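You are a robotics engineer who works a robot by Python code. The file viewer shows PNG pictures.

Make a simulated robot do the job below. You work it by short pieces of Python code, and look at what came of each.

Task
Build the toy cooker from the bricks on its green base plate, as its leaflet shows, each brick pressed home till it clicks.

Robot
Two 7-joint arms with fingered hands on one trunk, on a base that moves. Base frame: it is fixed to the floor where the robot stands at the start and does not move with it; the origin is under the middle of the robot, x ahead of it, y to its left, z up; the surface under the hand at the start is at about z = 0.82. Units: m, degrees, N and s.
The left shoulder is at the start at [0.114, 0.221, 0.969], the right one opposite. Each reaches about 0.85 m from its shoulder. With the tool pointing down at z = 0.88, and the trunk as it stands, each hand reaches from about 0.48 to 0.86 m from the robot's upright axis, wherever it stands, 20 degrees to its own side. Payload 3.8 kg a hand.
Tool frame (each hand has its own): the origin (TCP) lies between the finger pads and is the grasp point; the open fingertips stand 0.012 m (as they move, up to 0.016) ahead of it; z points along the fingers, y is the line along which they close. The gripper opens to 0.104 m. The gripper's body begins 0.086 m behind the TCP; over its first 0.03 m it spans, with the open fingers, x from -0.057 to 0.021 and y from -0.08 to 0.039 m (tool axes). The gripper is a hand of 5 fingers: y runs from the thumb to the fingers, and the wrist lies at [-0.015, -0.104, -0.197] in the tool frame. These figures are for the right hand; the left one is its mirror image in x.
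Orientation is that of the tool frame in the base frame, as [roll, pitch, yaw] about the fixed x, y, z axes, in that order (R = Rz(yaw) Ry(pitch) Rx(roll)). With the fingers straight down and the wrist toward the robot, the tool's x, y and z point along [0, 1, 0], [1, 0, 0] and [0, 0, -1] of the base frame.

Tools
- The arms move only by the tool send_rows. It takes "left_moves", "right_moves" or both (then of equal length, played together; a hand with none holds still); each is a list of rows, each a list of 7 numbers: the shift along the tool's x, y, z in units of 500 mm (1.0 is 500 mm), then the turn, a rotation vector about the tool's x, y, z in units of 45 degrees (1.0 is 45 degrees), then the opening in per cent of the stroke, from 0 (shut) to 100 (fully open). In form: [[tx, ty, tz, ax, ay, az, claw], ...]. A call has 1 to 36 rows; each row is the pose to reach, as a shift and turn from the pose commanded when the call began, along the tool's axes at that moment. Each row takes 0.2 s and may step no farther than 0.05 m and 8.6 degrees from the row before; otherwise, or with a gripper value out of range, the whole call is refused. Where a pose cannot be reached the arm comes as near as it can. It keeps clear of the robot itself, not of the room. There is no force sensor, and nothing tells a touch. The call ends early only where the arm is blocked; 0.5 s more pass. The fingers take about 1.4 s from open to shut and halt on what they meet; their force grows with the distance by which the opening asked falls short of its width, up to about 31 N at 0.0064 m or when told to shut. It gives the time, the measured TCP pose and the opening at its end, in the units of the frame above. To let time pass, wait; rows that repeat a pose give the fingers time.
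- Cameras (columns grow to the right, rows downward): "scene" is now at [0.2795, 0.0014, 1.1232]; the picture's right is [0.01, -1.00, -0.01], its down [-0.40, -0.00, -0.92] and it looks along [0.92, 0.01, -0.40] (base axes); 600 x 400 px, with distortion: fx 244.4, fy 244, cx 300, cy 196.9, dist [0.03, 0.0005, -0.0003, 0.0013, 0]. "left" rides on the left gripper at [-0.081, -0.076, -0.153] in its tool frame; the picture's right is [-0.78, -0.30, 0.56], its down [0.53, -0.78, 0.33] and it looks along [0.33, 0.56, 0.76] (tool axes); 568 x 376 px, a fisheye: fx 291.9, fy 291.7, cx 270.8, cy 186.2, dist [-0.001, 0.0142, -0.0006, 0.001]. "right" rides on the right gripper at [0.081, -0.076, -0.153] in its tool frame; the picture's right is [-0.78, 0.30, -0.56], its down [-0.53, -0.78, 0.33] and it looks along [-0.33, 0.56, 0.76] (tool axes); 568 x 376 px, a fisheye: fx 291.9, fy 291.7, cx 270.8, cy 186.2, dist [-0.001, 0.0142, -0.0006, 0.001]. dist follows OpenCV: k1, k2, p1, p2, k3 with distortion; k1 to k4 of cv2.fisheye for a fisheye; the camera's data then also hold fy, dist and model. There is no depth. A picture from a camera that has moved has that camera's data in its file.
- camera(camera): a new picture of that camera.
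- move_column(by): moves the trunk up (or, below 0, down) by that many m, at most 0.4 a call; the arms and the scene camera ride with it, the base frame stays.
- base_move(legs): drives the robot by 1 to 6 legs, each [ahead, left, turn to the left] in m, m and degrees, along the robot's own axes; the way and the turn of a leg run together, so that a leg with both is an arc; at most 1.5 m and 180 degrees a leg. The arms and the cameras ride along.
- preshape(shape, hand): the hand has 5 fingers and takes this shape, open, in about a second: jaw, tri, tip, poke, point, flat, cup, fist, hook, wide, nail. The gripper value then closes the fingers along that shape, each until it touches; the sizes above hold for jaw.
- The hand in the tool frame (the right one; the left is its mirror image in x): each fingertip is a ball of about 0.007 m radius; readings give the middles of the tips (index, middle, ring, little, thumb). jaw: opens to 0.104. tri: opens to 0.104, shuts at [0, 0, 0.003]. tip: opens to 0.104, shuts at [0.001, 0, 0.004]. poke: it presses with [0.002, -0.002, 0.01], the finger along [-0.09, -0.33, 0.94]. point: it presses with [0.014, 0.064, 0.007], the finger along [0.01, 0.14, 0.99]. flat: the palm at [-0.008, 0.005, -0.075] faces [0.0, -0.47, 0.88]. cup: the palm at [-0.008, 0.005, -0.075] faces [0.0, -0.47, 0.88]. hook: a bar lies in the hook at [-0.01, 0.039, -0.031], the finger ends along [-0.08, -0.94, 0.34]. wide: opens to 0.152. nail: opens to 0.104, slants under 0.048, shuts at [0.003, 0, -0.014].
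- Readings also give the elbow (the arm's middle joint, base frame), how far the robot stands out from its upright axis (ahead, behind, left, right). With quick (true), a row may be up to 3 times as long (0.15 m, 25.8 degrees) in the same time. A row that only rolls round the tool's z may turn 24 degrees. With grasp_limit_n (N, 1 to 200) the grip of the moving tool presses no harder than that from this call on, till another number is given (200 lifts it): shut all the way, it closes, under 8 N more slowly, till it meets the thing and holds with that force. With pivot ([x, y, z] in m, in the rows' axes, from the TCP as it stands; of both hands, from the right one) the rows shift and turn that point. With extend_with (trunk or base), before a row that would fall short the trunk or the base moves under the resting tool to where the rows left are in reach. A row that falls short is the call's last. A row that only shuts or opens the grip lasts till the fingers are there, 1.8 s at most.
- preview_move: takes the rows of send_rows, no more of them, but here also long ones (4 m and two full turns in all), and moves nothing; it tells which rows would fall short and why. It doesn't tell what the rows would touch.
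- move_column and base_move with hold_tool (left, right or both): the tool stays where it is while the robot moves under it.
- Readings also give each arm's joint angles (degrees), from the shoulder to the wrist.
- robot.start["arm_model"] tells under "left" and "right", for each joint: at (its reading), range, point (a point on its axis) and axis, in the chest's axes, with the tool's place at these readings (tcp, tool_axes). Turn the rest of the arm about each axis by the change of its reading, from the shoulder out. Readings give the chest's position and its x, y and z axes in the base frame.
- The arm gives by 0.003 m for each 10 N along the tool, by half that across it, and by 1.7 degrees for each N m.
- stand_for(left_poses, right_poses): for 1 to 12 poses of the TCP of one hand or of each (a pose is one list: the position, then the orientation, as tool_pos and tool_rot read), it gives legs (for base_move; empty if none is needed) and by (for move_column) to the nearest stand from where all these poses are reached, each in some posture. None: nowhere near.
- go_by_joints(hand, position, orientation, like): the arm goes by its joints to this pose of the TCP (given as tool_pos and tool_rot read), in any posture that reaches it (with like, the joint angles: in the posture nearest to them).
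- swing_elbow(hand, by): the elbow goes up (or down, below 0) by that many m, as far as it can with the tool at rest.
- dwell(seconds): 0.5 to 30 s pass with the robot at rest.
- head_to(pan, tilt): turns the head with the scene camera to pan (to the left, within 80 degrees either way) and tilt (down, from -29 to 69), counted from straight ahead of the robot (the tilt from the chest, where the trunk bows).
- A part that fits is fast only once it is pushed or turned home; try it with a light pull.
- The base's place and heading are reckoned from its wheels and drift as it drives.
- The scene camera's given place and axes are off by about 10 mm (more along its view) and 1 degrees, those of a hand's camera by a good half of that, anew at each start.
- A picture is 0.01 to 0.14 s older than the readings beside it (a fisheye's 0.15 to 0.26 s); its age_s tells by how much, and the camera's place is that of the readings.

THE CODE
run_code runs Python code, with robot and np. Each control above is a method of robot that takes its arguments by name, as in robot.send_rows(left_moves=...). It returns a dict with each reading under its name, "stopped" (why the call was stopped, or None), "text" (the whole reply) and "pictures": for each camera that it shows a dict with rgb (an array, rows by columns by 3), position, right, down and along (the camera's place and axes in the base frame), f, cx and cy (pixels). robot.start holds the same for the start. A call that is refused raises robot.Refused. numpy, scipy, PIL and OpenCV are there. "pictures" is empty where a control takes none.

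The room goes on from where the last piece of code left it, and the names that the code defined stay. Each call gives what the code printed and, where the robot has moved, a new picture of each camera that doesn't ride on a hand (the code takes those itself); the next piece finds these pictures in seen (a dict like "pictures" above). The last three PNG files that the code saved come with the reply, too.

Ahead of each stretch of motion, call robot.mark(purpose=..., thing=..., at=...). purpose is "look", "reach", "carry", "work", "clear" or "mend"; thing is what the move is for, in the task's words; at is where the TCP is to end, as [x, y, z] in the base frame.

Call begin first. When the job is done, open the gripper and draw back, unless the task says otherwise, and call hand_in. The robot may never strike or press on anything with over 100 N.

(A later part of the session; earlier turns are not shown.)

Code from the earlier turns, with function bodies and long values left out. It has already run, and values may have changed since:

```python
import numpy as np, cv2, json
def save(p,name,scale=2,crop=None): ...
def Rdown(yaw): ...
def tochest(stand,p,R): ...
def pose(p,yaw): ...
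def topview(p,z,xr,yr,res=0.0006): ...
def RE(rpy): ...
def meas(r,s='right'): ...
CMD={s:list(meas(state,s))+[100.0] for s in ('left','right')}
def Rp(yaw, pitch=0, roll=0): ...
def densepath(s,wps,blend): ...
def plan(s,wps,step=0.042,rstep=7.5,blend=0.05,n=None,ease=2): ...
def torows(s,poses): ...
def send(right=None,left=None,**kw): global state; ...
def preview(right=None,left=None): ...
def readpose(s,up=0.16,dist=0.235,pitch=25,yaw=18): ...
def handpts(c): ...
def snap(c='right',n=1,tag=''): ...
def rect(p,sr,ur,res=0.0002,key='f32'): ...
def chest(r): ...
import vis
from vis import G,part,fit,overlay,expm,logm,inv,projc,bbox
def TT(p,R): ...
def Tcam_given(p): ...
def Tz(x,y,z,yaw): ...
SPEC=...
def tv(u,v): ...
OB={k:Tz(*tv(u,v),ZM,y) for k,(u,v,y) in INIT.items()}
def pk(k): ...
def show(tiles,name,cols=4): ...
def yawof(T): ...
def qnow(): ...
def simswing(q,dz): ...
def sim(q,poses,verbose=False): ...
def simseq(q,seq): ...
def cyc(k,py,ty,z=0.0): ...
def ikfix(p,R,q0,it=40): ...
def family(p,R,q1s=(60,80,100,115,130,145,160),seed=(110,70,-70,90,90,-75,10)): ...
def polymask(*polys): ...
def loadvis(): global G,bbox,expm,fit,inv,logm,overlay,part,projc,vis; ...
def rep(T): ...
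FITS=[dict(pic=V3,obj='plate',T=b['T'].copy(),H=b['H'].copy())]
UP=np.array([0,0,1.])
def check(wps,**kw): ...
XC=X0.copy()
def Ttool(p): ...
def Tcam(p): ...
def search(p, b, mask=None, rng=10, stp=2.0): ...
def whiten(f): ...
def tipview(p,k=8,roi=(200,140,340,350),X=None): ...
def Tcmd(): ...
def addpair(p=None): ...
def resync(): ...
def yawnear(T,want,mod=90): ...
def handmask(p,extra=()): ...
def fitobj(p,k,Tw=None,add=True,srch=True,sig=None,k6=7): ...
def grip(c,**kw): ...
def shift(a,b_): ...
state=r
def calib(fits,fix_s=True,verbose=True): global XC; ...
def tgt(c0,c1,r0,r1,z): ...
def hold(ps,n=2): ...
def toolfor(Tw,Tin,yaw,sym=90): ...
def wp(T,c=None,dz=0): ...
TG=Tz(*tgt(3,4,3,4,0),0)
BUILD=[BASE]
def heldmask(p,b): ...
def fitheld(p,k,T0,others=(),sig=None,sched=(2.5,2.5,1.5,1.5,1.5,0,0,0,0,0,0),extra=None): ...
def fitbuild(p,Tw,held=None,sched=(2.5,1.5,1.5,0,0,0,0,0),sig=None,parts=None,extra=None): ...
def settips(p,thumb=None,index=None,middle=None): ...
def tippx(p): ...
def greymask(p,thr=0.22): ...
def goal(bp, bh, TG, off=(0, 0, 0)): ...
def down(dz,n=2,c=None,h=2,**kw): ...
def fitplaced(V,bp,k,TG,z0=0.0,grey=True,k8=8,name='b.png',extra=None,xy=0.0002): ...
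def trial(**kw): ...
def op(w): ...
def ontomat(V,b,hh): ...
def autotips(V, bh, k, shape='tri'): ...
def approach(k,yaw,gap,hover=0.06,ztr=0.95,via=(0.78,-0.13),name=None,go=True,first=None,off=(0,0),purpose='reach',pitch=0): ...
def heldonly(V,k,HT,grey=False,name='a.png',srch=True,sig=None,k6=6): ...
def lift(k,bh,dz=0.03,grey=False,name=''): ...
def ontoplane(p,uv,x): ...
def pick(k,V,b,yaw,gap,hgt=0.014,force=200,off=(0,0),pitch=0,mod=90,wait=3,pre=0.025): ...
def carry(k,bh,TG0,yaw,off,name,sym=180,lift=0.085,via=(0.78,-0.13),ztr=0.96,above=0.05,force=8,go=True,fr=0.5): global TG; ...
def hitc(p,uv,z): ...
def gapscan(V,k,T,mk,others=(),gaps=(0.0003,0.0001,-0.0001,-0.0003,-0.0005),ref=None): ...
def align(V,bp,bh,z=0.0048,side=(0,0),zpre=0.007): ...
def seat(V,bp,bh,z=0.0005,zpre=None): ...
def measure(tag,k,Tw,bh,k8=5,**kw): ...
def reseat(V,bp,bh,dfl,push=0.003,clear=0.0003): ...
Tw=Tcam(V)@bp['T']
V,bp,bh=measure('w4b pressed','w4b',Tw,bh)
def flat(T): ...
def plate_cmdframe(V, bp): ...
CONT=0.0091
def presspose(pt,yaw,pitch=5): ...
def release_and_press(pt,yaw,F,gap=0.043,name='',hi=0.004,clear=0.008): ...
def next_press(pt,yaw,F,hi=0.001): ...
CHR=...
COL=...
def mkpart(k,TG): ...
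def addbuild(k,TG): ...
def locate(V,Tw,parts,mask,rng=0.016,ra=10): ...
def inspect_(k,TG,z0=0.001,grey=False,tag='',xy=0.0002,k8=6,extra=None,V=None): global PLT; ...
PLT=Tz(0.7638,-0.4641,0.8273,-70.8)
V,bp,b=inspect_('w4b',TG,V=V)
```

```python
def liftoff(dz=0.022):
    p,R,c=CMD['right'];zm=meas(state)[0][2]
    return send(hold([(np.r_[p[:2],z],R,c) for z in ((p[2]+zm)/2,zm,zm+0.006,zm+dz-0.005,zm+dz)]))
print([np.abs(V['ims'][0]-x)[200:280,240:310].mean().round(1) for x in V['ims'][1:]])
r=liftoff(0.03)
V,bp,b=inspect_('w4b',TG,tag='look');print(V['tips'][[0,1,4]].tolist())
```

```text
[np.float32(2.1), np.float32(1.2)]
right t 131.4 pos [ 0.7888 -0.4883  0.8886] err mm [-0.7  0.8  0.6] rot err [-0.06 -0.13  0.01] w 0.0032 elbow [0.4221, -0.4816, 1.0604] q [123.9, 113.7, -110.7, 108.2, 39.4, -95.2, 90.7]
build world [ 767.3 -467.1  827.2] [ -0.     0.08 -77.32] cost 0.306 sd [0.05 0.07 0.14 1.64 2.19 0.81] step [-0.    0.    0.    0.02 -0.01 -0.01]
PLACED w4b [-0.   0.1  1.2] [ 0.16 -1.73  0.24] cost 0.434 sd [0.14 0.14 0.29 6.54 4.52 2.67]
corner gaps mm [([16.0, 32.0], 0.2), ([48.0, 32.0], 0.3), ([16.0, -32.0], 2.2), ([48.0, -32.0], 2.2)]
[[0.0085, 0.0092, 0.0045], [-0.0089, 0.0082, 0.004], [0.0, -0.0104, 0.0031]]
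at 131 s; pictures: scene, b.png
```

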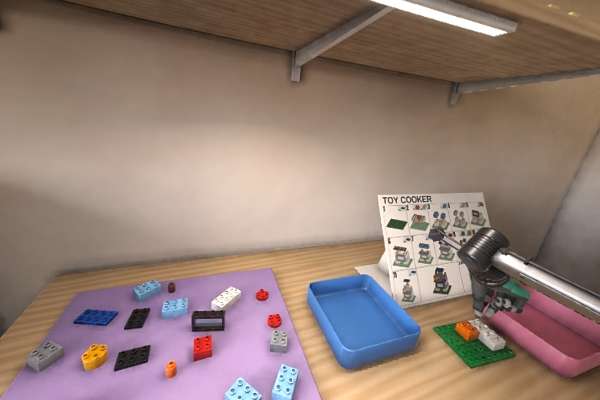

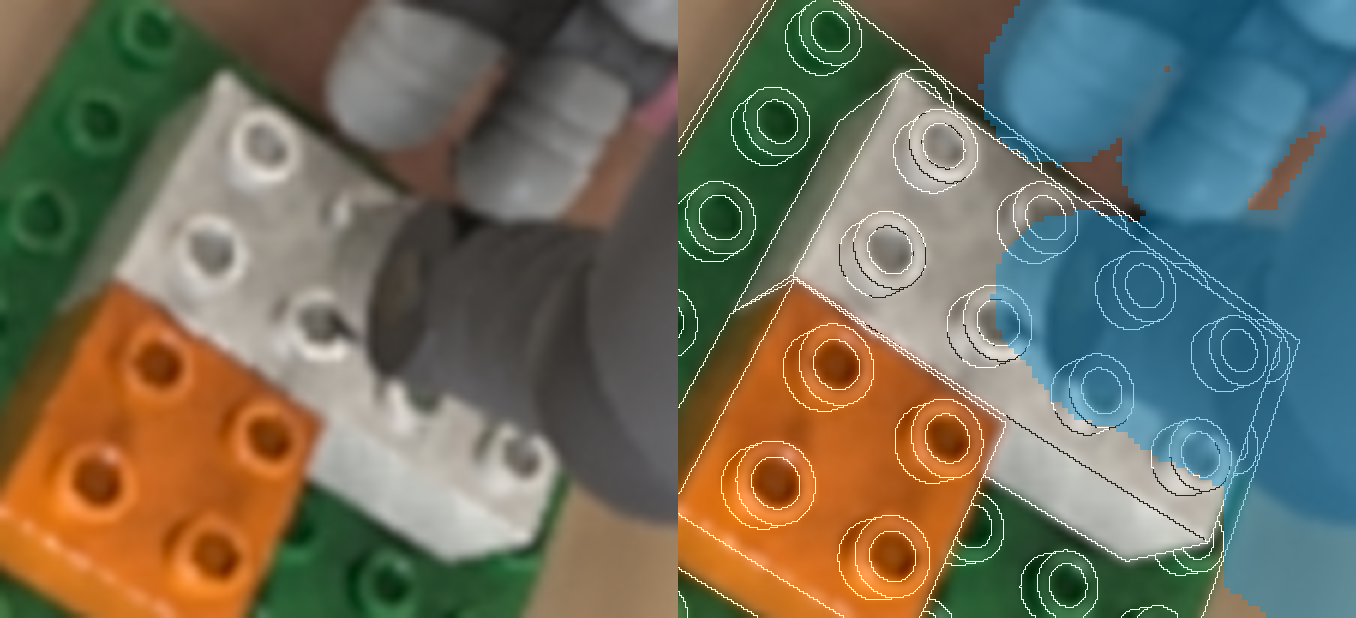

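```python
def press_from_above(pt,yaw,F,name,hi=0.002,c=3,pitch=5):
    pc,Rr_=presspose(pt,yaw,pitch)
    robot.mark(purpose='work',thing='press '+name+' home from above',at=[float(x) for x in pc])
    rows=plan('right',[(pc+UP*(hi+0.006),Rr_,c)],step=0.012,rstep=4,ease=1)
    rows+=[(pc+UP*z,Rr_,c) for z in (hi+0.002,-0.001,-0.0001*F,-0.0002*F,-0.0003*F)]
    return send(hold(rows,1))
CONT=0.0075
r=press_from_above(tgt(5,6,2,3,3),-90,57,'the white 2x4 brick')
r=liftoff(0.034)
V,bp,b=inspect_('w4b',TG,tag='look2')
```

```text
right t 133.9 pos [ 0.7728 -0.4993  0.86  ] err mm [-1.5 -1.  19. ] rot err [-1.23 -1.4  -0.4 ] w 0.004 elbow [0.4192, -0.4825, 1.0594] q [121.4, 114.1, -113.8, 107.7, 38.0, -94.9, 99.9]
right t 135.4 pos [ 0.7741 -0.4983  0.8957] err mm [-0.2  0.   1.7] rot err [ 0.12 -0.08 -0.08] w 0.0039 elbow [0.4223, -0.4841, 1.0604] q [123.4, 114.4, -108.1, 108.5, 40.2, -100.4, 94.0]
build world [ 766.2 -469.2  828.2] [ -0.06   0.22 -77.32] cost 0.322 sd [0.04 0.06 0.14 1.62 1.96 0.76] step [ 0.   -0.   -0.   -0.03 -0.01 -0.03]
PLACED w4b [-0.2  0.   0.6] [ 0.15 -0.11  0.03] cost 0.524 sd [0.14 0.13 0.25 5.37 4.36 2.43]
corner gaps mm [([16.0, 32.0], 0.5), ([48.0, 32.0], 0.6), ([16.0, -32.0], 0.6), ([48.0, -32.0], 0.7)]
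at 135 s; pictures: scene, b.png
```

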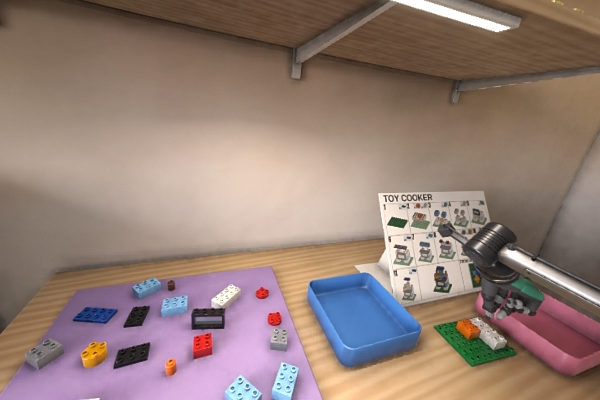

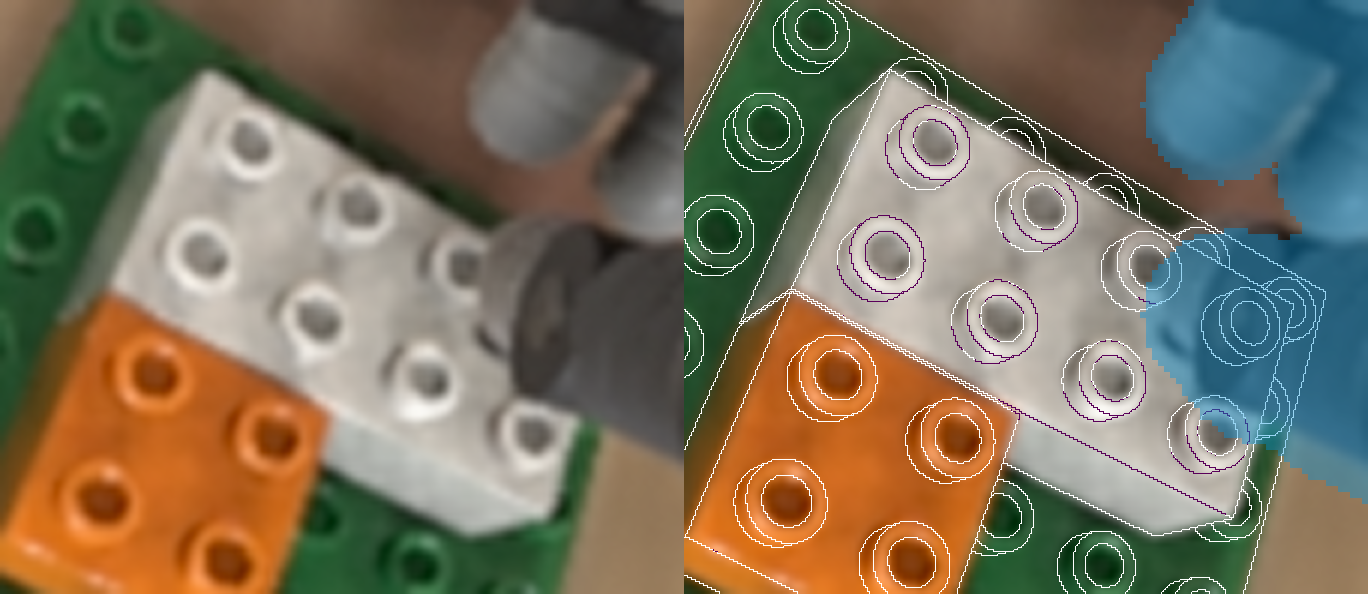

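```python
addbuild('w4b',TG);BUILD[0]['pos']=np.array([0,0,-0.0069]);PLT[2,3]+=0.0003;DONE=['orange','w4b']
V,b=approach('w4c',yawnear(OB['w4c'],58),0.05,name='the second white 2x4 brick',off=(-0.016,0.002),hover=0.055)
```

```text
24 bad 0 minelbow 1.059 margin 8 end elbow [ 0.647 -0.282  1.126] q [ 110   50 -105   86   93  -45    6]
every row is in reach
right t 140.3 pos [0.8678 0.0891 0.8865] err mm [ 0.1  0.6 -0.1] rot err [-0.12  0.19  0.12] w 0.0495 elbow [0.6484, -0.2821, 1.1222] q [109.2, 49.8, -103.6, 85.5, 92.5, -46.2, 5.5]
w4c world [851.9  95.9 833.2] [  0.29  -0.22 -31.93] tool [15.8 -2.2 53.7] [-179.44    0.26 -179.79] cost 0.352 step 0.0
at 140 s; pictures: scene, a.png
```

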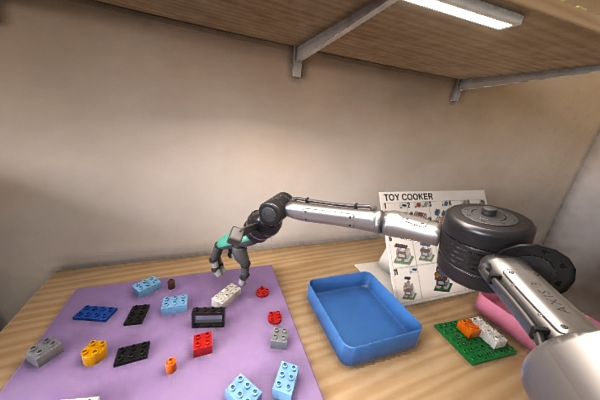

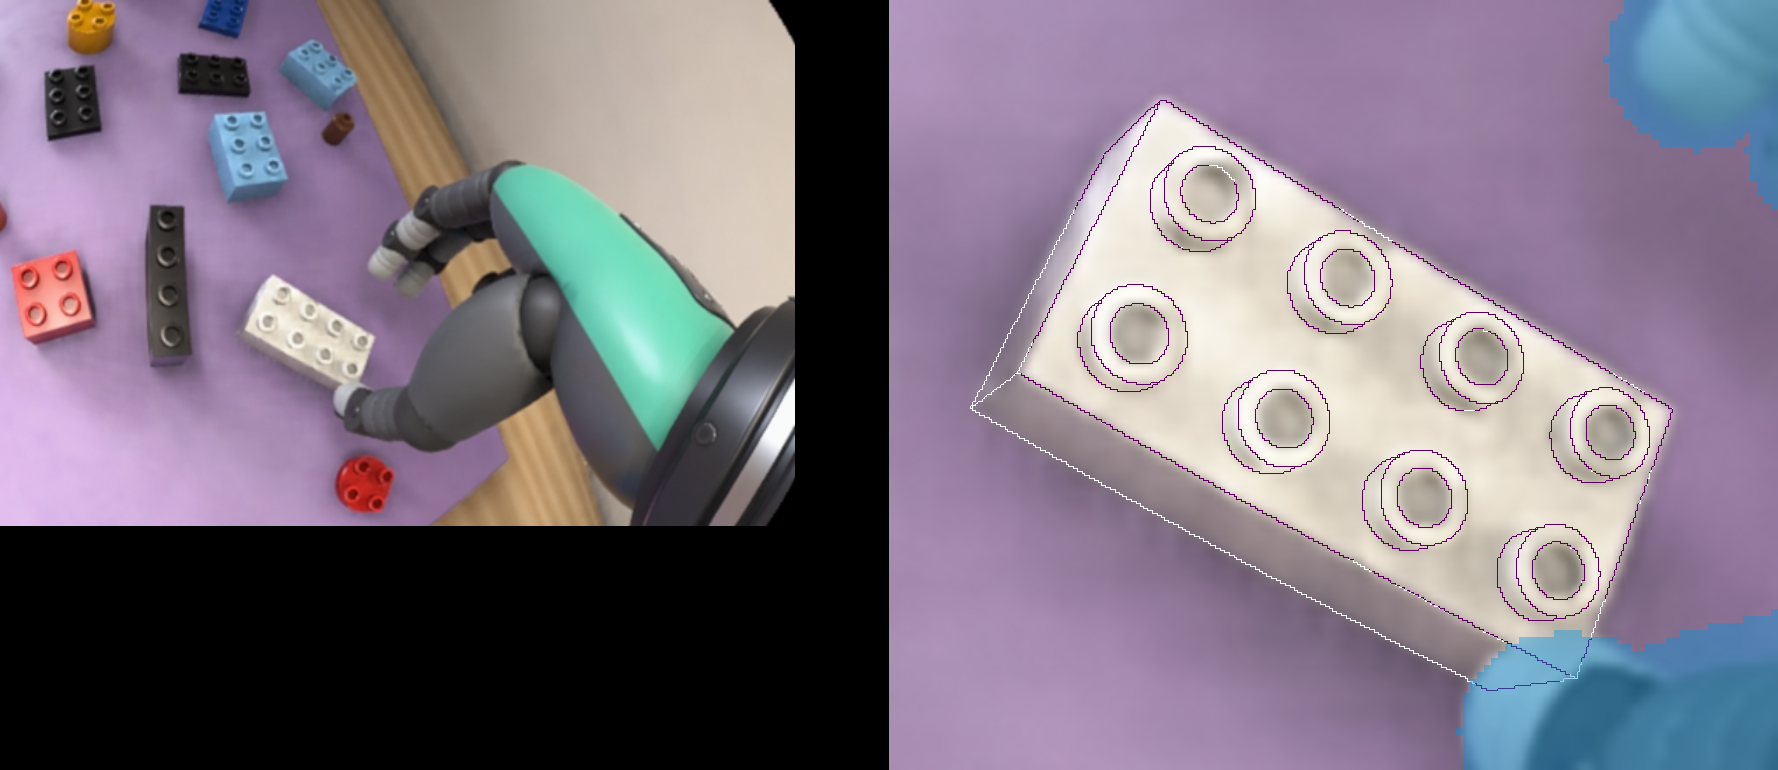

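```python
def pick(k,V,b,yaw,gap,hgt=0.013,force=12,off=(0,0.002),pitch=0,mod=90,wait=3,pre=0.02,dz=0.035,grey=False,shift=(0,-0.003,0.002),name=''):
    T=ontomat(V,b,SPEC[k][2]*G['hp']);y=yawnear(T,yaw,mod) if mod else yaw;R=Rp(y,pitch);pg=T[:3,3]+hgt*UP+Rdown(y)@np.r_[off,0];print('grasp at',pg,round(y,1))
    c=op(gap)
    ps=plan('right',[(pg+pre*UP,R,None),(pg,R,c)],step=0.02,blend=0.015)
    r=send(ps+[ps[-1]]+[(pg,R,0)]*wait,grasp_limit_n=force);print(np.array(r['right_fingertips'])[[0,1,4]].tolist())
    HT=inv(XC)@TT(shift,np.eye(3))@inv(Tcmd())@T
    for f in FITS:
        if f['obj']==k:f['obj']=k+'_old'
    robot.mark(purpose='carry',thing=name or k,at=[float(x) for x in PLT[:3,3]+0.05*UP])
    r=send(hold([(pg+UP*z,R,0) for z in (0.004,0.011,0.021,dz-0.004,dz)],2))
    Vl=snap(n=2,tag=k+' lifted');print(Vl['tips'][[0,1,4]].tolist())
    return Vl,heldonly(Vl,k,HT,grey=grey,k6=5)
Vl,bh=pick('w4c',V,b,58,0.044,off=(-0.0165,0.002),name='the second white 2x4 brick')
```

```text
grasp at [0.8687 0.0884 0.8446] 57.9
right t 143.3 pos [0.8697 0.09   0.8482] err mm [1.  1.6 3.6] rot err [ 0.12 -0.19  0.31] w 0.0205 elbow [0.6526, -0.2779, 1.1104] q [106.3, 49.0, -106.0, 84.4, 91.1, -41.2, 5.7]
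[[0.009, 0.014, 0.0043], [-0.009, 0.0158, 0.0045], [0.0004, -0.0237, 0.0034]]
right t 144.9 pos [0.8693 0.0881 0.8789] err mm [ 0.6 -0.3 -0.7] rot err [-0.17  0.11  0.21] w 0.0182 elbow [0.6501, -0.2794, 1.1191] q [108.6, 49.7, -103.9, 85.2, 92.2, -45.4, 5.4]
[[0.009, 0.014, 0.0043], [-0.0082, 0.0164, 0.0049], [-0.0008, -0.0191, 0.0033]]
held w4c tool [17.2 -3.2 15.8] [176.89   3.82 178.06] cost 0.465 sd [0.11 0.13 0.17 3.73 3.82 2.17] step [ 0.01  0.   -0.   -0.05 -0.15 -0.05]
at 145 s; pictures: scene, a.png
```

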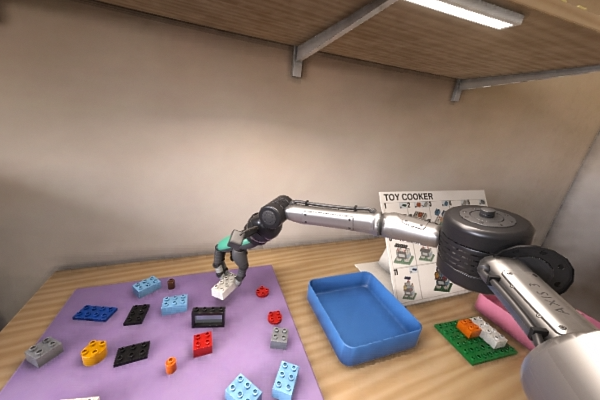

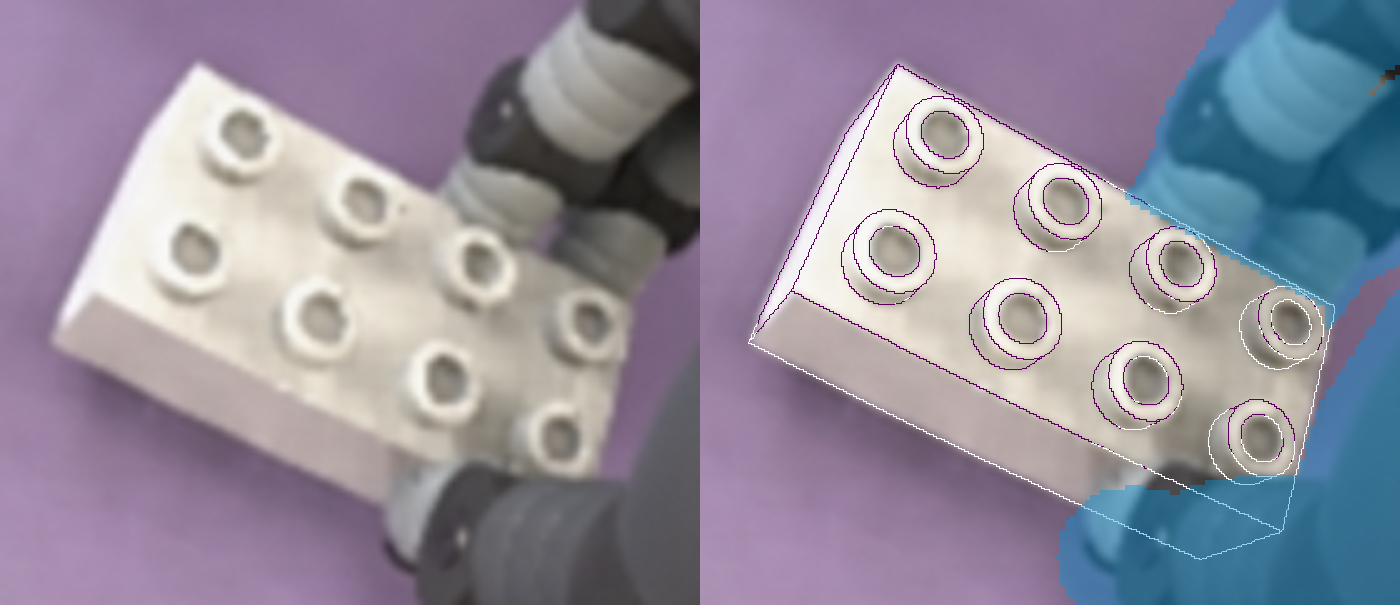

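```python
def autotips(V,bh,k):
    t=V['tips'].copy();t[4][0]=np.clip(t[4][0],-0.002,0.002);t[4][1]-=0.0005
    V['tpx']=projc(V,t@inv(XC)[:3,:3].T+inv(XC)[:3,3])
def measure(tag,k,Tw,bh,grey=False,k8=5,sched=(2.5,1.5,1.5,1.5,0,0,0,0,0,0),gain=1.2,extra=None,loc=False,srch=False):
    global PLT
    V=snap(n=3,tag=tag);autotips(V,bh,k)
    if srch: bh=dict(bh);search(V,bh,None,rng=6)
    if loc:
        roi=bbox(V,bh['T'],bh['parts'],3);lab=vis.render(V,[bh],roi)[1][1::3,1::3];s=np.zeros((376,568),np.uint8);s[roi[1]:roi[3],roi[0]:roi[2]]=lab>0
        Tw=locate(V,flat(Tw),BUILD,heldmask(V,None)|(cv2.dilate(s,np.ones((9,9),np.uint8))>0),rng=0.008,ra=5)
    bp,o1,mk1=fitbuild(V,Tw,bh,sched=(2.5,2.5,1.5,1.5,0,0,0,0,0),extra=extra)
    if np.abs(bp['step'][:3]).max()>4e-5: bp,o1,mk1=fitbuild(V,Tcam(V)@bp['T'],bh,sched=(1.5,0,0,0,0,0),extra=extra)
    PLT=flat(Tcam(V)@bp['T'])
    ex_=greymask(V) if grey else None
    if extra is not None: ex_=extra if ex_ is None else ex_|extra
    bh,o2,mk2=fitheld(V,k,bh['T'],[bp],extra=ex_,sched=sched)
    roi=np.array(o2['roi'])+[-22,-8,6,14];roi=list(np.clip(roi,0,[568,376,568,376]));k8=min(k8,850//(roi[2]-roi[0]))
    im,ov=overlay(V,[bp,bh],roi,k8,mk2,gain);show([im,ov],'b.png')
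    rel=TT(-TG[:3,3],np.eye(3))@inv(bp['T'])@bh['T']@TT([0,0,0],TG[:3,:3].T)
    print('REL (plate axes)',rep(rel));return V,bp,bh
yp=yawof(PLT)
r=carry('w4c',bh,Tz(*tgt(1,2,1,4,0),90),yp,(-0.006,-0.001,0.013),'the second white 2x4 brick',fr=0.4,via=(0.79,-0.16),lift=0.055)
V,bp,bh=measure('w4c over','w4c',PLT,bh,loc=True);addpair();addpair(V)
```

```text
25 bad 0 minelbow 1.048 margin 5 end elbow [ 0.399 -0.484  1.048] q [ 123  119 -115  122   39 -102  109]
every row is in reach
right t 150.0 pos [ 0.7399 -0.438   0.8561] err mm [ 0.5  0.1 -0.2] rot err [ 0.18  0.05 -0.04] w 0.0183 elbow [0.4017, -0.4878, 1.0716] q [114.0, 116.9, -108.9, 121.6, 42.8, -98.8, 111.9]
build world [ 766.3 -468.5  826.6] [  0.09   0.01 -77.14] cost 0.312 sd [0.1  0.04 0.12 2.18 1.79 0.91] step [-0.    0.    0.   -0.02 -0.05 -0.01]
held w4c tool [16.4 -3.1 16. ] [177.47   4.42 178.67] cost 0.556 sd [0.12 0.09 0.17 3.64 4.38 2.38] step [-0.    0.   -0.01  0.03  0.09  0.04]
REL (plate axes) [-5.7 -1.7 14.1] [-0.61 -0.32 -0.94]
at 150 s; pictures: scene, b.png
```

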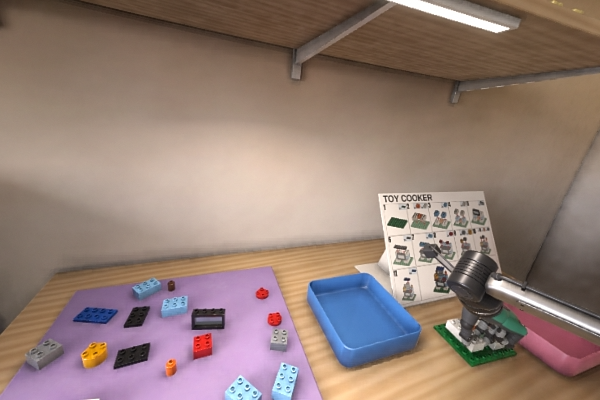

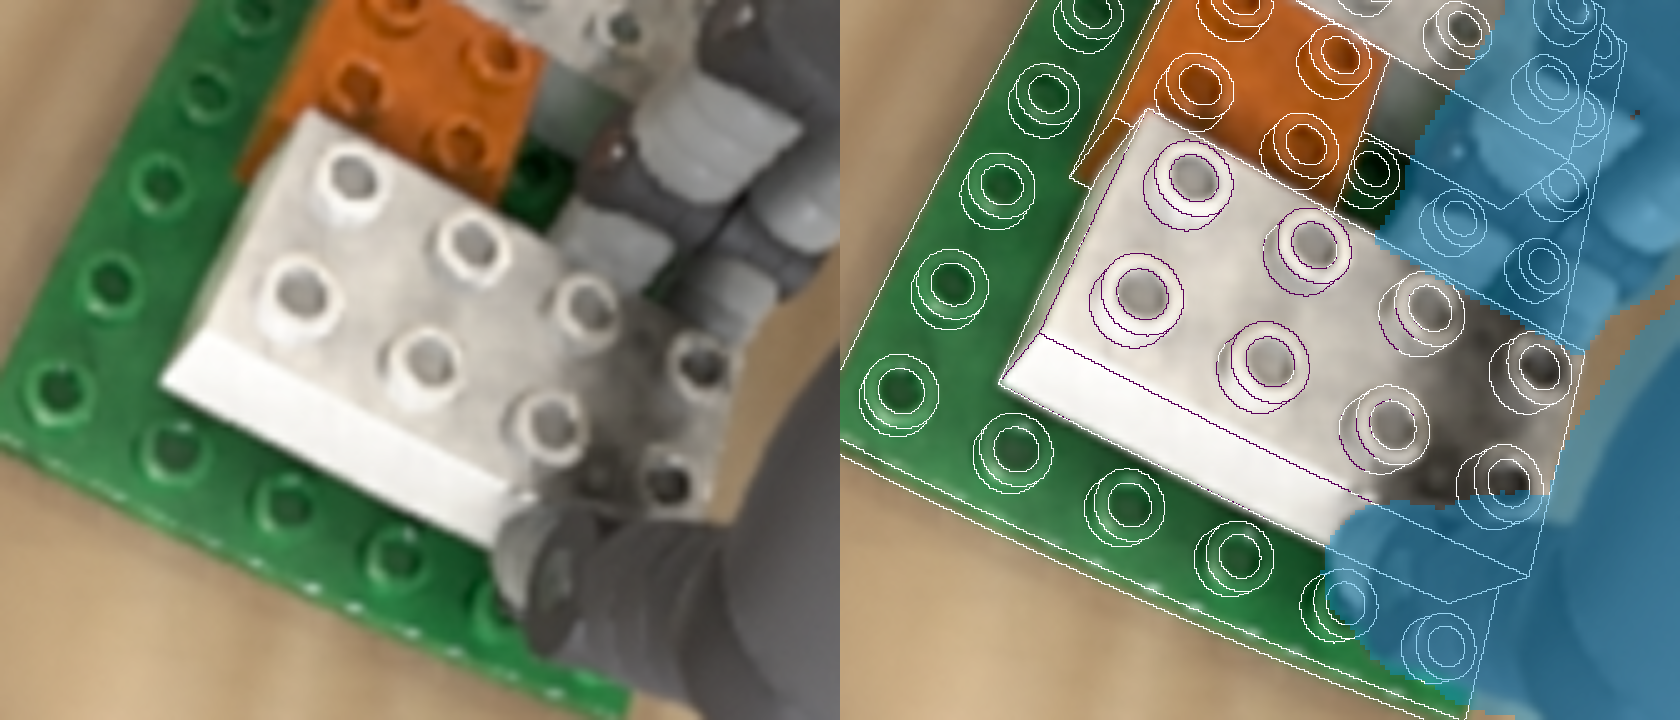

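```python
Tw=align(V,bp,bh,z=0.0046,side=(-0.0008,-0.0003))
V,bp,bh=measure('w4c aligned','w4c',Tw,bh)
```

```text
right t 151.3 pos [ 0.7429 -0.4429  0.8466] err mm [ 0.6  0.8 -0.1] rot err [0.15 0.05 0.04] w 0.0183 elbow [0.3987, -0.4861, 1.0698] q [113.3, 117.6, -109.8, 120.8, 42.1, -95.6, 111.3]
build world [ 767.2 -469.6  827.8] [  0.02  -0.1  -77.11] cost 0.275 sd [0.08 0.04 0.09 1.83 1.43 0.75] step [ 0.   -0.    0.   -0.04  0.01  0.01]
held w4c tool [16.4 -3.  16.2] [177.6    4.3  178.65] cost 0.512 sd [0.12 0.09 0.18 3.72 4.09 2.27] step [-0.01 -0.    0.01  0.11  0.27  0.02]
REL (plate axes) [-0.5 -0.2  4.4] [ 0.21 -0.03  0.24]
at 151 s; pictures: scene, b.png
```

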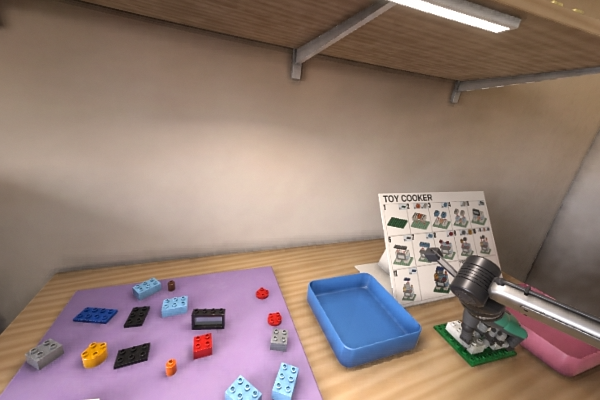

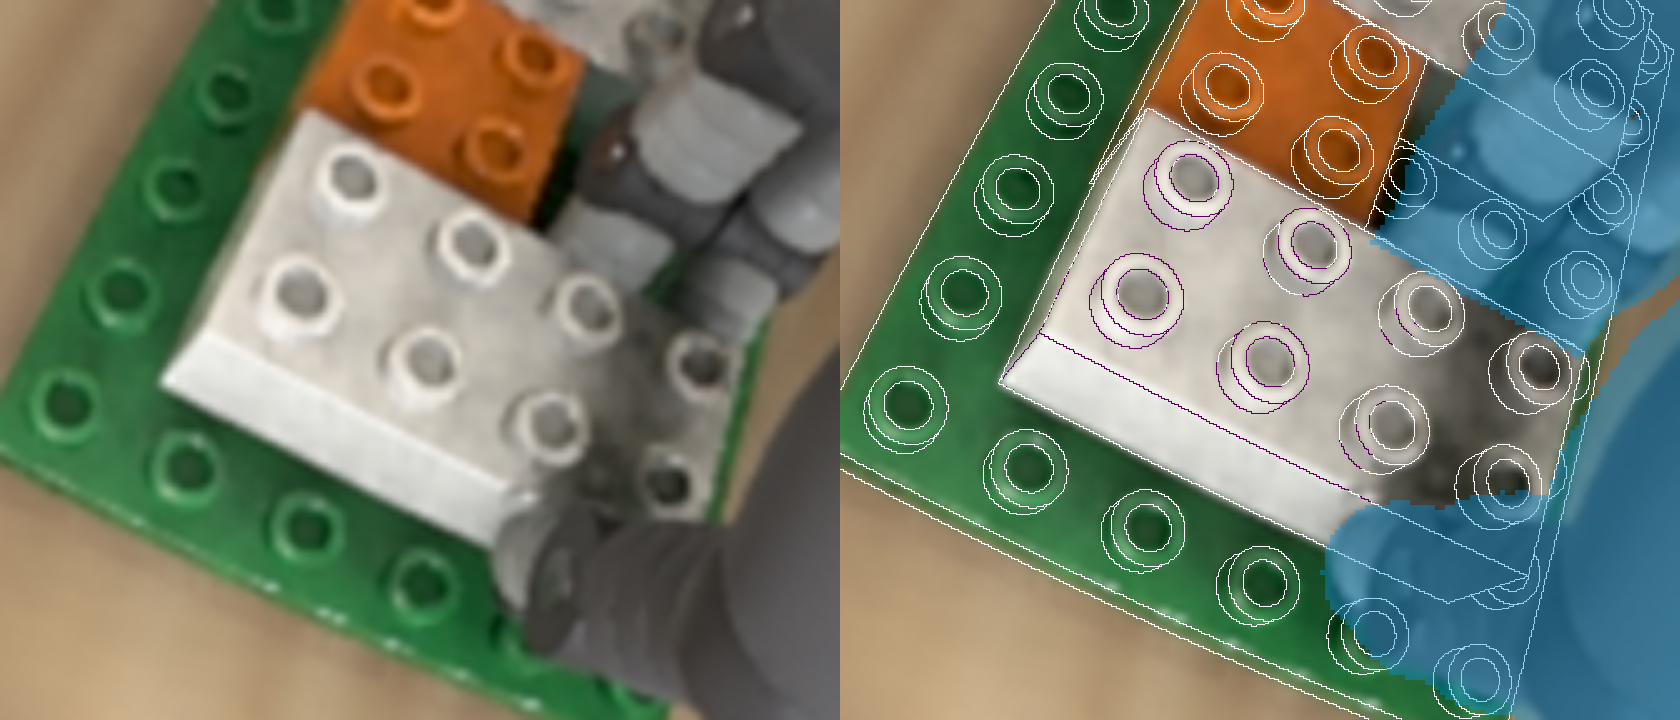

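```python
robot.mark(purpose='work',thing='press the second white 2x4 brick onto its studs',at=[float(x) for x in CMD['right'][0]-0.004*UP])
def seat(V,bp,bh,z=-0.002):
    rel=inv(bp['T']@TG)@bh['T'];zp=rel[2,3]
    Tg=goal(bp,bh,TG,(0,0,z));Tw=Tcam(V)@bp['T'];c=CMD['right'][2]
    send(hold([(Tg[:3,3]+UP*(zz-z),Tg[:3,:3],c) for zz in (zp,zp-0.001,0.002,(0.002+z)/2,z)]));return Tw
Tw=seat(V,bp,bh)
V,bp,bh=measure('w4c seated','w4c',Tw,bh)
```

```text
right t 152.8 pos [ 0.7434 -0.445   0.8454] err mm [ 0.8 -0.9  5.1] rot err [ 0.04 -0.49  0.17] w 0.0188 elbow [0.3987, -0.4861, 1.0698] q [113.0, 117.5, -110.2, 120.5, 41.8, -94.9, 111.8]
build world [ 765.9 -469.8  827.2] [ -0.27  -0.17 -77.17] cost 0.295 sd [0.07 0.04 0.09 1.73 1.35 0.72] step [ 0.    0.   -0.    0.01  0.05 -0.  ]
held w4c tool [16.6 -2.8 15.1] [177.12   3.53 178.88] cost 0.524 sd [0.11 0.09 0.16 3.62 3.64 2.15] step [-0.    0.   -0.    0.09  0.15 -0.01]
REL (plate axes) [0.1 0.  3.5] [1.35 0.29 0.02]
at 153 s; pictures: scene, b.png
```

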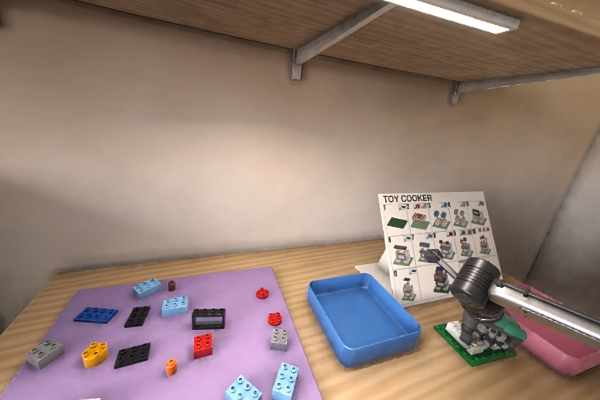

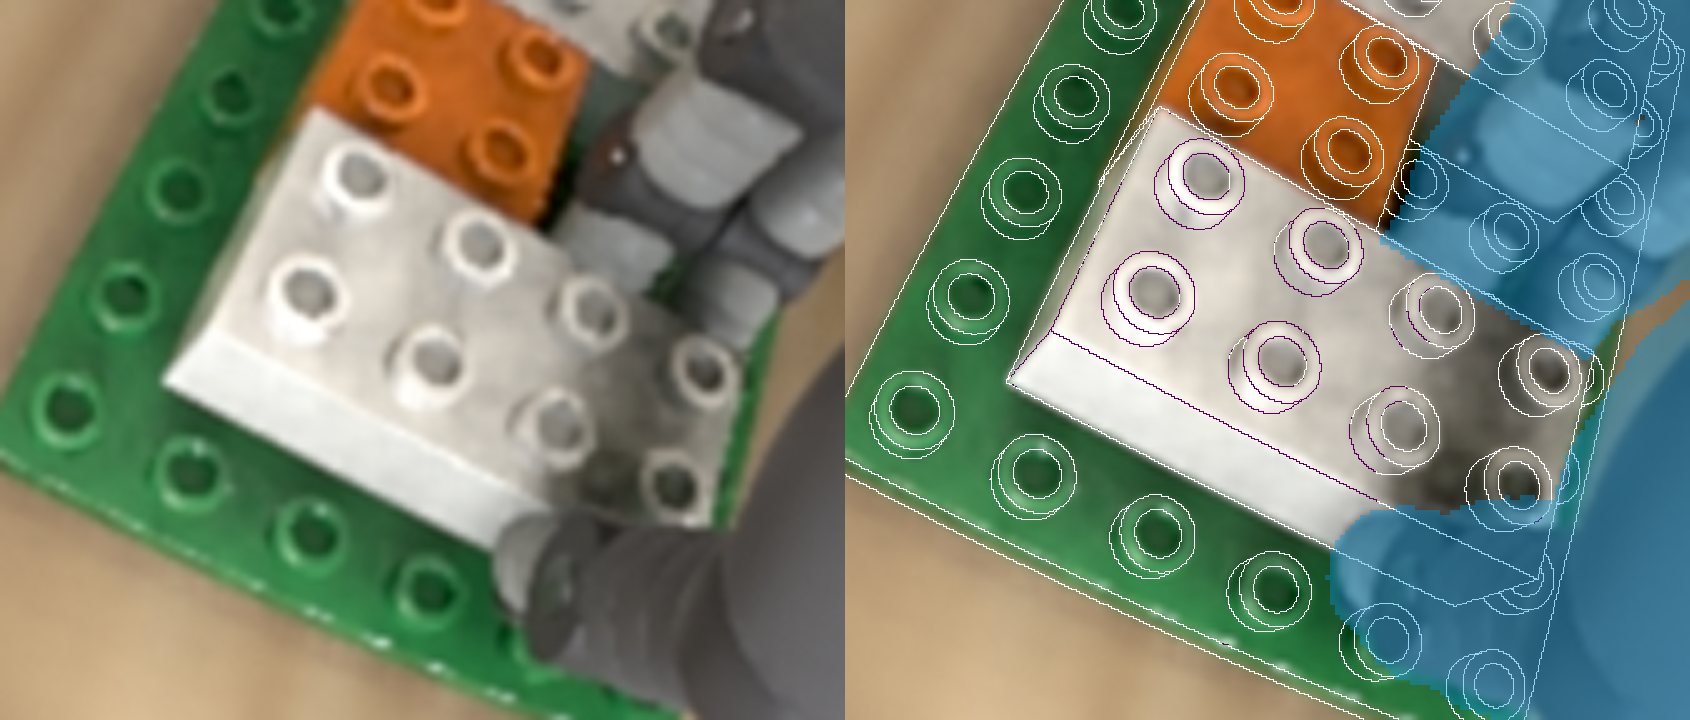

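```python
def release_to_hover(pt,yaw,gap=0.041,name='',hi=0.012,extra_push=0.0,pitch=5,c2=3):
    p,R,c=CMD['right'];dfl=max(meas(state)[0][2]-p[2]-0.0005,0)
    pc,Rr_=presspose(pt,yaw,pitch);p1=p+UP*dfl;c1=op(gap);zt=pc[2]+hi+0.003
    robot.mark(purpose='work',thing='press '+name+' home from above',at=[float(x) for x in pc])
    rows=[(p-UP*extra_push*f,R,c) for f in (0.5,1,1)] if extra_push else []
    p1=p1-UP*(0.001 if extra_push else 0)
    rows+=[((p+p1)/2,R,c),(p1,R,c),(p1,R,c),(p1,R,c1),(p1,R,c1)]
    keep=CMD['right'];CMD['right']=[p1,R,c1]
    rows+=plan('right',[(np.r_[p1[:2],zt],R,c1)],step=0.014,ease=1)
    CMD['right']=[np.r_[p1[:2],zt],R,c1];rows+=plan('right',[(pc+hi*UP,Rr_,c2)],step=0.012,rstep=5,ease=0);CMD['right']=keep
    return send(hold(rows))
r=release_to_hover(tgt(1,2,2,3,3),-90,name='the second white 2x4 brick',extra_push=0.003)
V,bp,b=inspect_('w4c',TG,z0=0.002,tag='released')
```

```text
right t 157.5 pos [ 0.7606 -0.4378  0.8687] err mm [ 1.8  0.8 -1.4] rot err [ 0.22 -0.05 -0.23] w 0.0118 elbow [0.4315, -0.4831, 1.0809] q [112.0, 111.1, -106.0, 117.0, 44.6, -101.5, 108.6]
build world [ 767.7 -467.5  827.9] [ -0.18  -0.2  -76.08] cost 0.288 sd [0.1  0.07 0.12 2.37 1.94 0.94] step [ 0.01  0.   -0.01  0.01  0.03  0.05]
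PLACED w4c [-0.1 -0.   2.6] [-0.93  4.42 -0.4 ] cost 0.537 sd [0.13 0.11 0.23 5.1  3.93 2.09]
corner gaps mm [([-48.0, 32.0], 5.3), ([-16.0, 32.0], 4.8), ([-48.0, -32.0], 0.4), ([-16.0, -32.0], -0.1)]
at 158 s; pictures: scene, b.png
```

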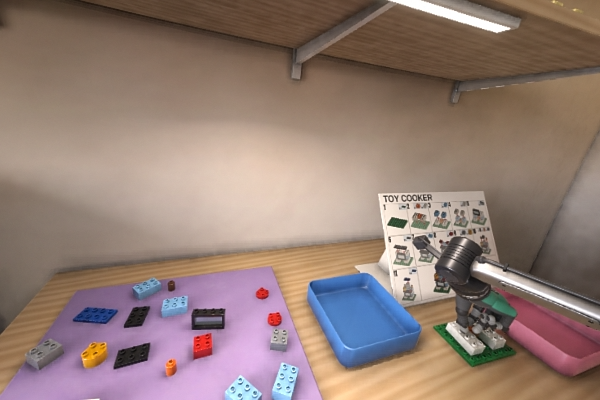

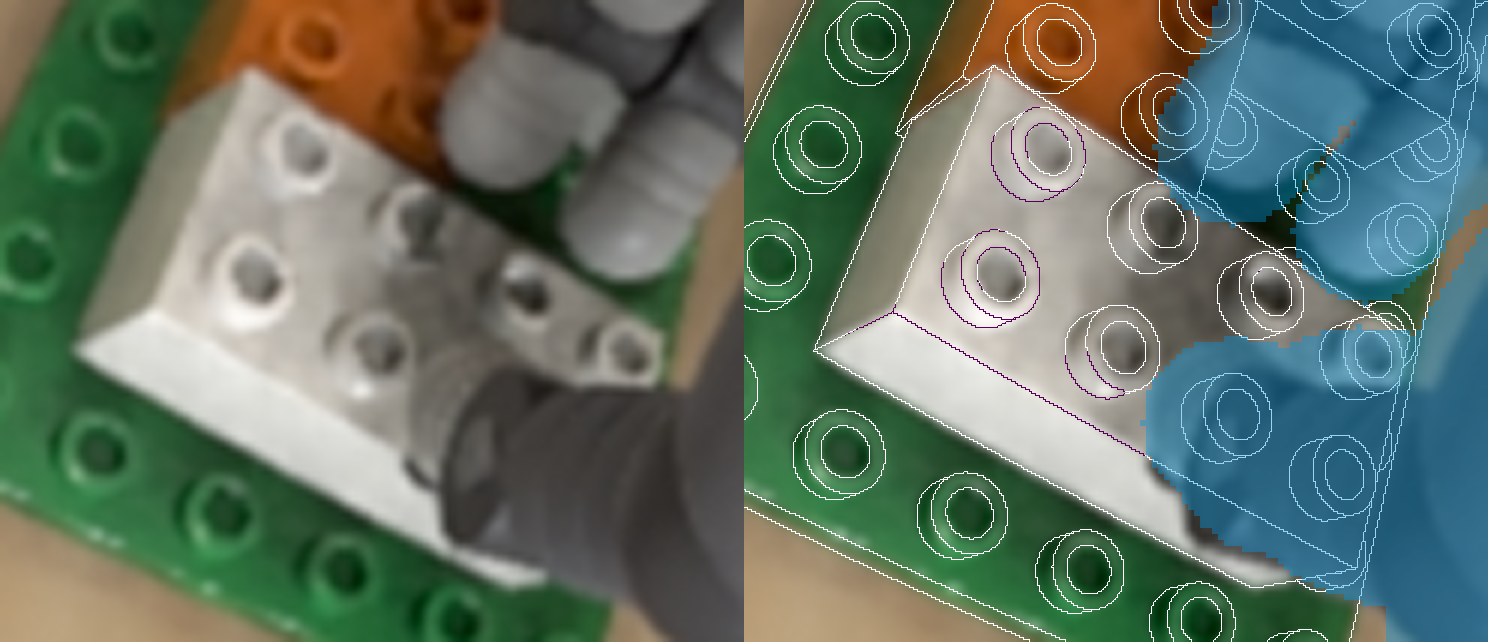

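```python
import inspect
V=snap(n=3,tag='chk');show([cv2.resize(V['rgb'],None,fx=2,fy=2)],'a.png',1)
print(CMD['right'],V['tips'])
```

```text
[array([ 0.7588, -0.4386,  0.8701]), array([[ 0.975 ,  0.2211,  0.0193],
       [ 0.222 , -0.9713, -0.085 ],
       [ 0.    ,  0.0872, -0.9962]]), np.float64(3.0)] [[ 0.0087  0.0127  0.0041]
 [-0.0098  0.0111  0.0036]
 [-0.0258 -0.0066 -0.0559]
 [-0.0361 -0.0086 -0.0619]
 [-0.0007 -0.0143  0.0031]]
at 158 s; pictures: a.png
```

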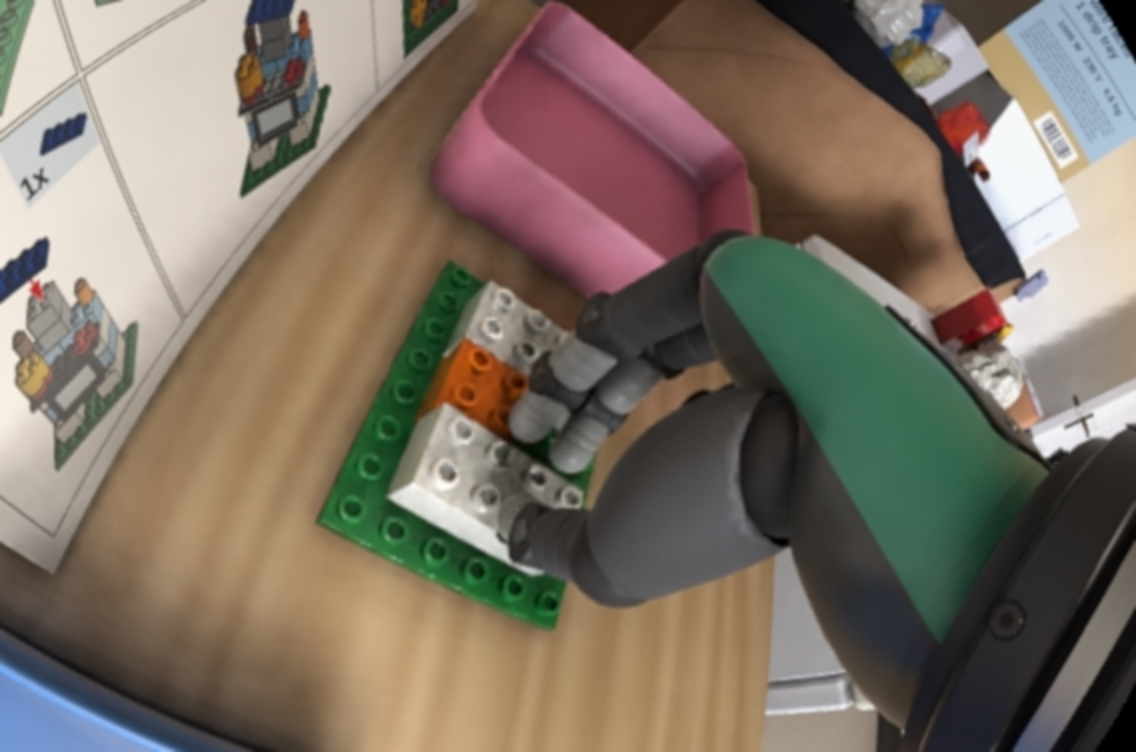

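```python
def press_from_above(pt,yaw,F,name,hi=0.002,c=3,pitch=5,**kw):
    pc,Rr_=presspose(pt,yaw,pitch)
    robot.mark(purpose='work',thing='press '+name+' home from above',at=[float(x) for x in pc])
    rows=plan('right',[(pc+UP*(hi+0.006),Rr_,c)],step=0.012,rstep=4,ease=1)
    rows+=[(pc+UP*z,Rr_,c) for z in (hi+0.002,-0.001,-0.0001*F,-0.0002*F,-0.0003*F)]
    return send(hold(rows,1),**kw)
pt=tgt(1,2,2,3,3)+np.array([0,0.002,0])
print(presspose(pt,-90)[0],CMD['right'][0])
r=press_from_above(pt,-90,57,'the second white 2x4 brick',hi=0.004,grasp_limit_n=200)
print(r['right_fingertips'])
```

```text
[ 0.7619 -0.436   0.8588] [ 0.7588 -0.4386  0.8701]
right t 159.5 pos [ 0.7634 -0.4348  0.8595] err mm [ 1.5  1.2 17.8] rot err [-0.59 -1.38 -0.13] w 0.0051 elbow [0.4355, -0.482, 1.0781] q [111.3, 110.5, -107.6, 116.8, 42.8, -98.9, 110.0]
[[0.0085, 0.0082, 0.0027], [-0.009, 0.0061, 0.0022], [-0.0244, -0.0071, -0.0579], [-0.0365, -0.0084, -0.0642], [0.0007, -0.0024, 0.0005]]
at 159 s; pictures: scene
```

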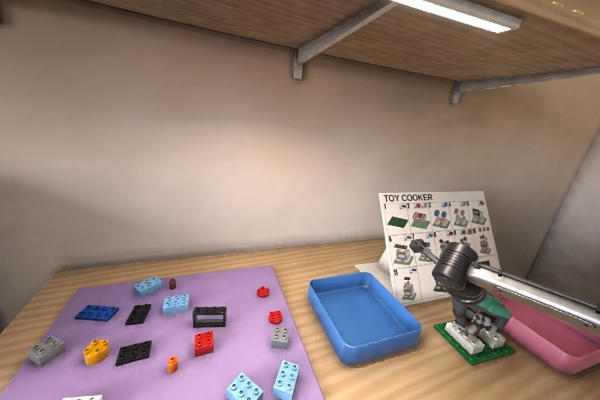

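```python
robot.mark(purpose='clear',thing='the second white 2x4 brick',at=[0.762,-0.436,0.893])
liftoff(0.034)
V,bp,b=inspect_('w4c',TG)
```

```text
right t 161.2 pos [ 0.7631 -0.4357  0.8943] err mm [1.2 0.3 0.8] rot err [ 0.12 -0.07 -0.22] w 0.0023 elbow [0.4322, -0.4798, 1.0817] q [112.1, 111.1, -101.3, 117.6, 45.8, -103.9, 105.1]
build world [ 766.6 -467.7  827.5] [ -0.17  -0.08 -76.21] cost 0.311 sd [0.12 0.08 0.15 2.65 2.35 1.1 ] step [ 0.    0.   -0.    0.01 -0.04  0.05]
PLACED w4c [ 0.   0.  -0.2] [-0.24 -0.05 -0.33] cost 0.494 sd [0.14 0.1  0.26 4.84 3.89 1.98]
corner gaps mm [([-48.0, 32.0], -0.2), ([-16.0, 32.0], -0.3), ([-48.0, -32.0], -0.1), ([-16.0, -32.0], -0.3)]
at 161 s; pictures: scene, b.png
```

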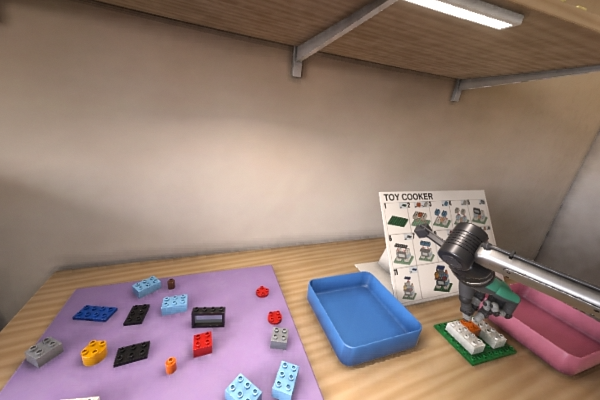

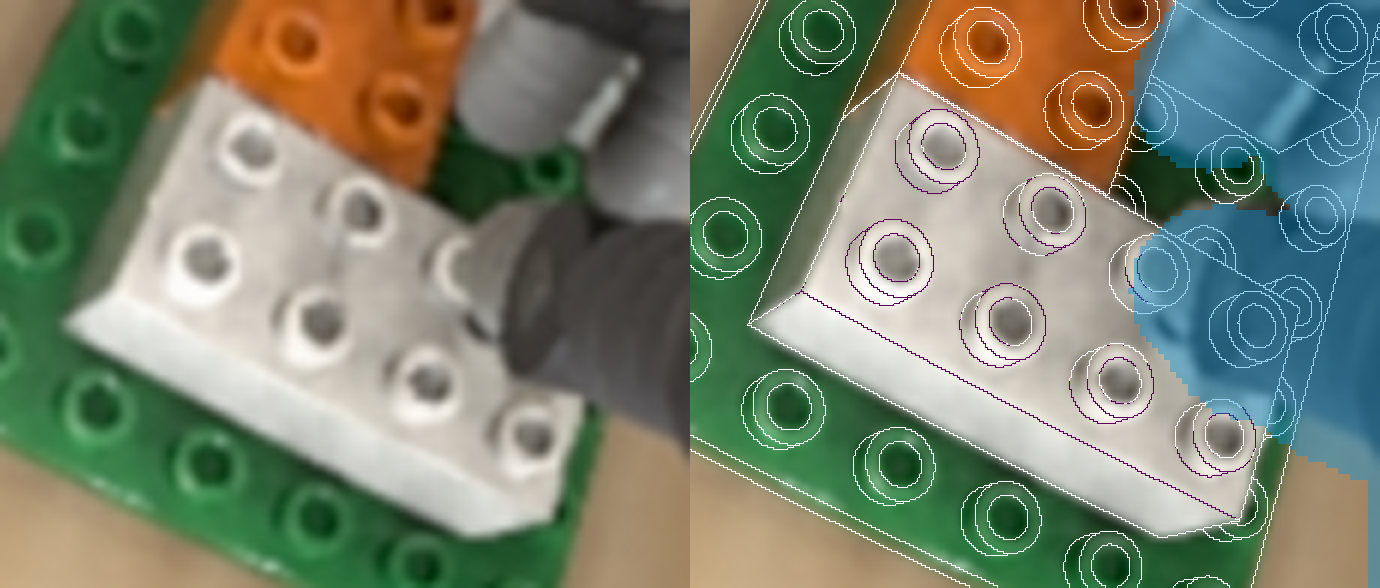

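```python
addbuild('w4c',TG)
print(yawnear(OB['lb1'],-38,180) if False else yawnear(OB['lb1'],-38,90))
res=approach('lb1',yawnear(OB['lb1'],-38,90),0.05,name='light-blue 2x3 brick',off=(0,0.002),hover=0.055,via=(0.74,-0.2),go=False)
```

```text
-37.851712130250846
18 bad 0 minelbow 1.082 margin 1 end elbow [ 0.642 -0.215  1.204] q [ -53  146   62  127   83 -100  153]
every row is in reach
at 161 s; pictures: scene
```

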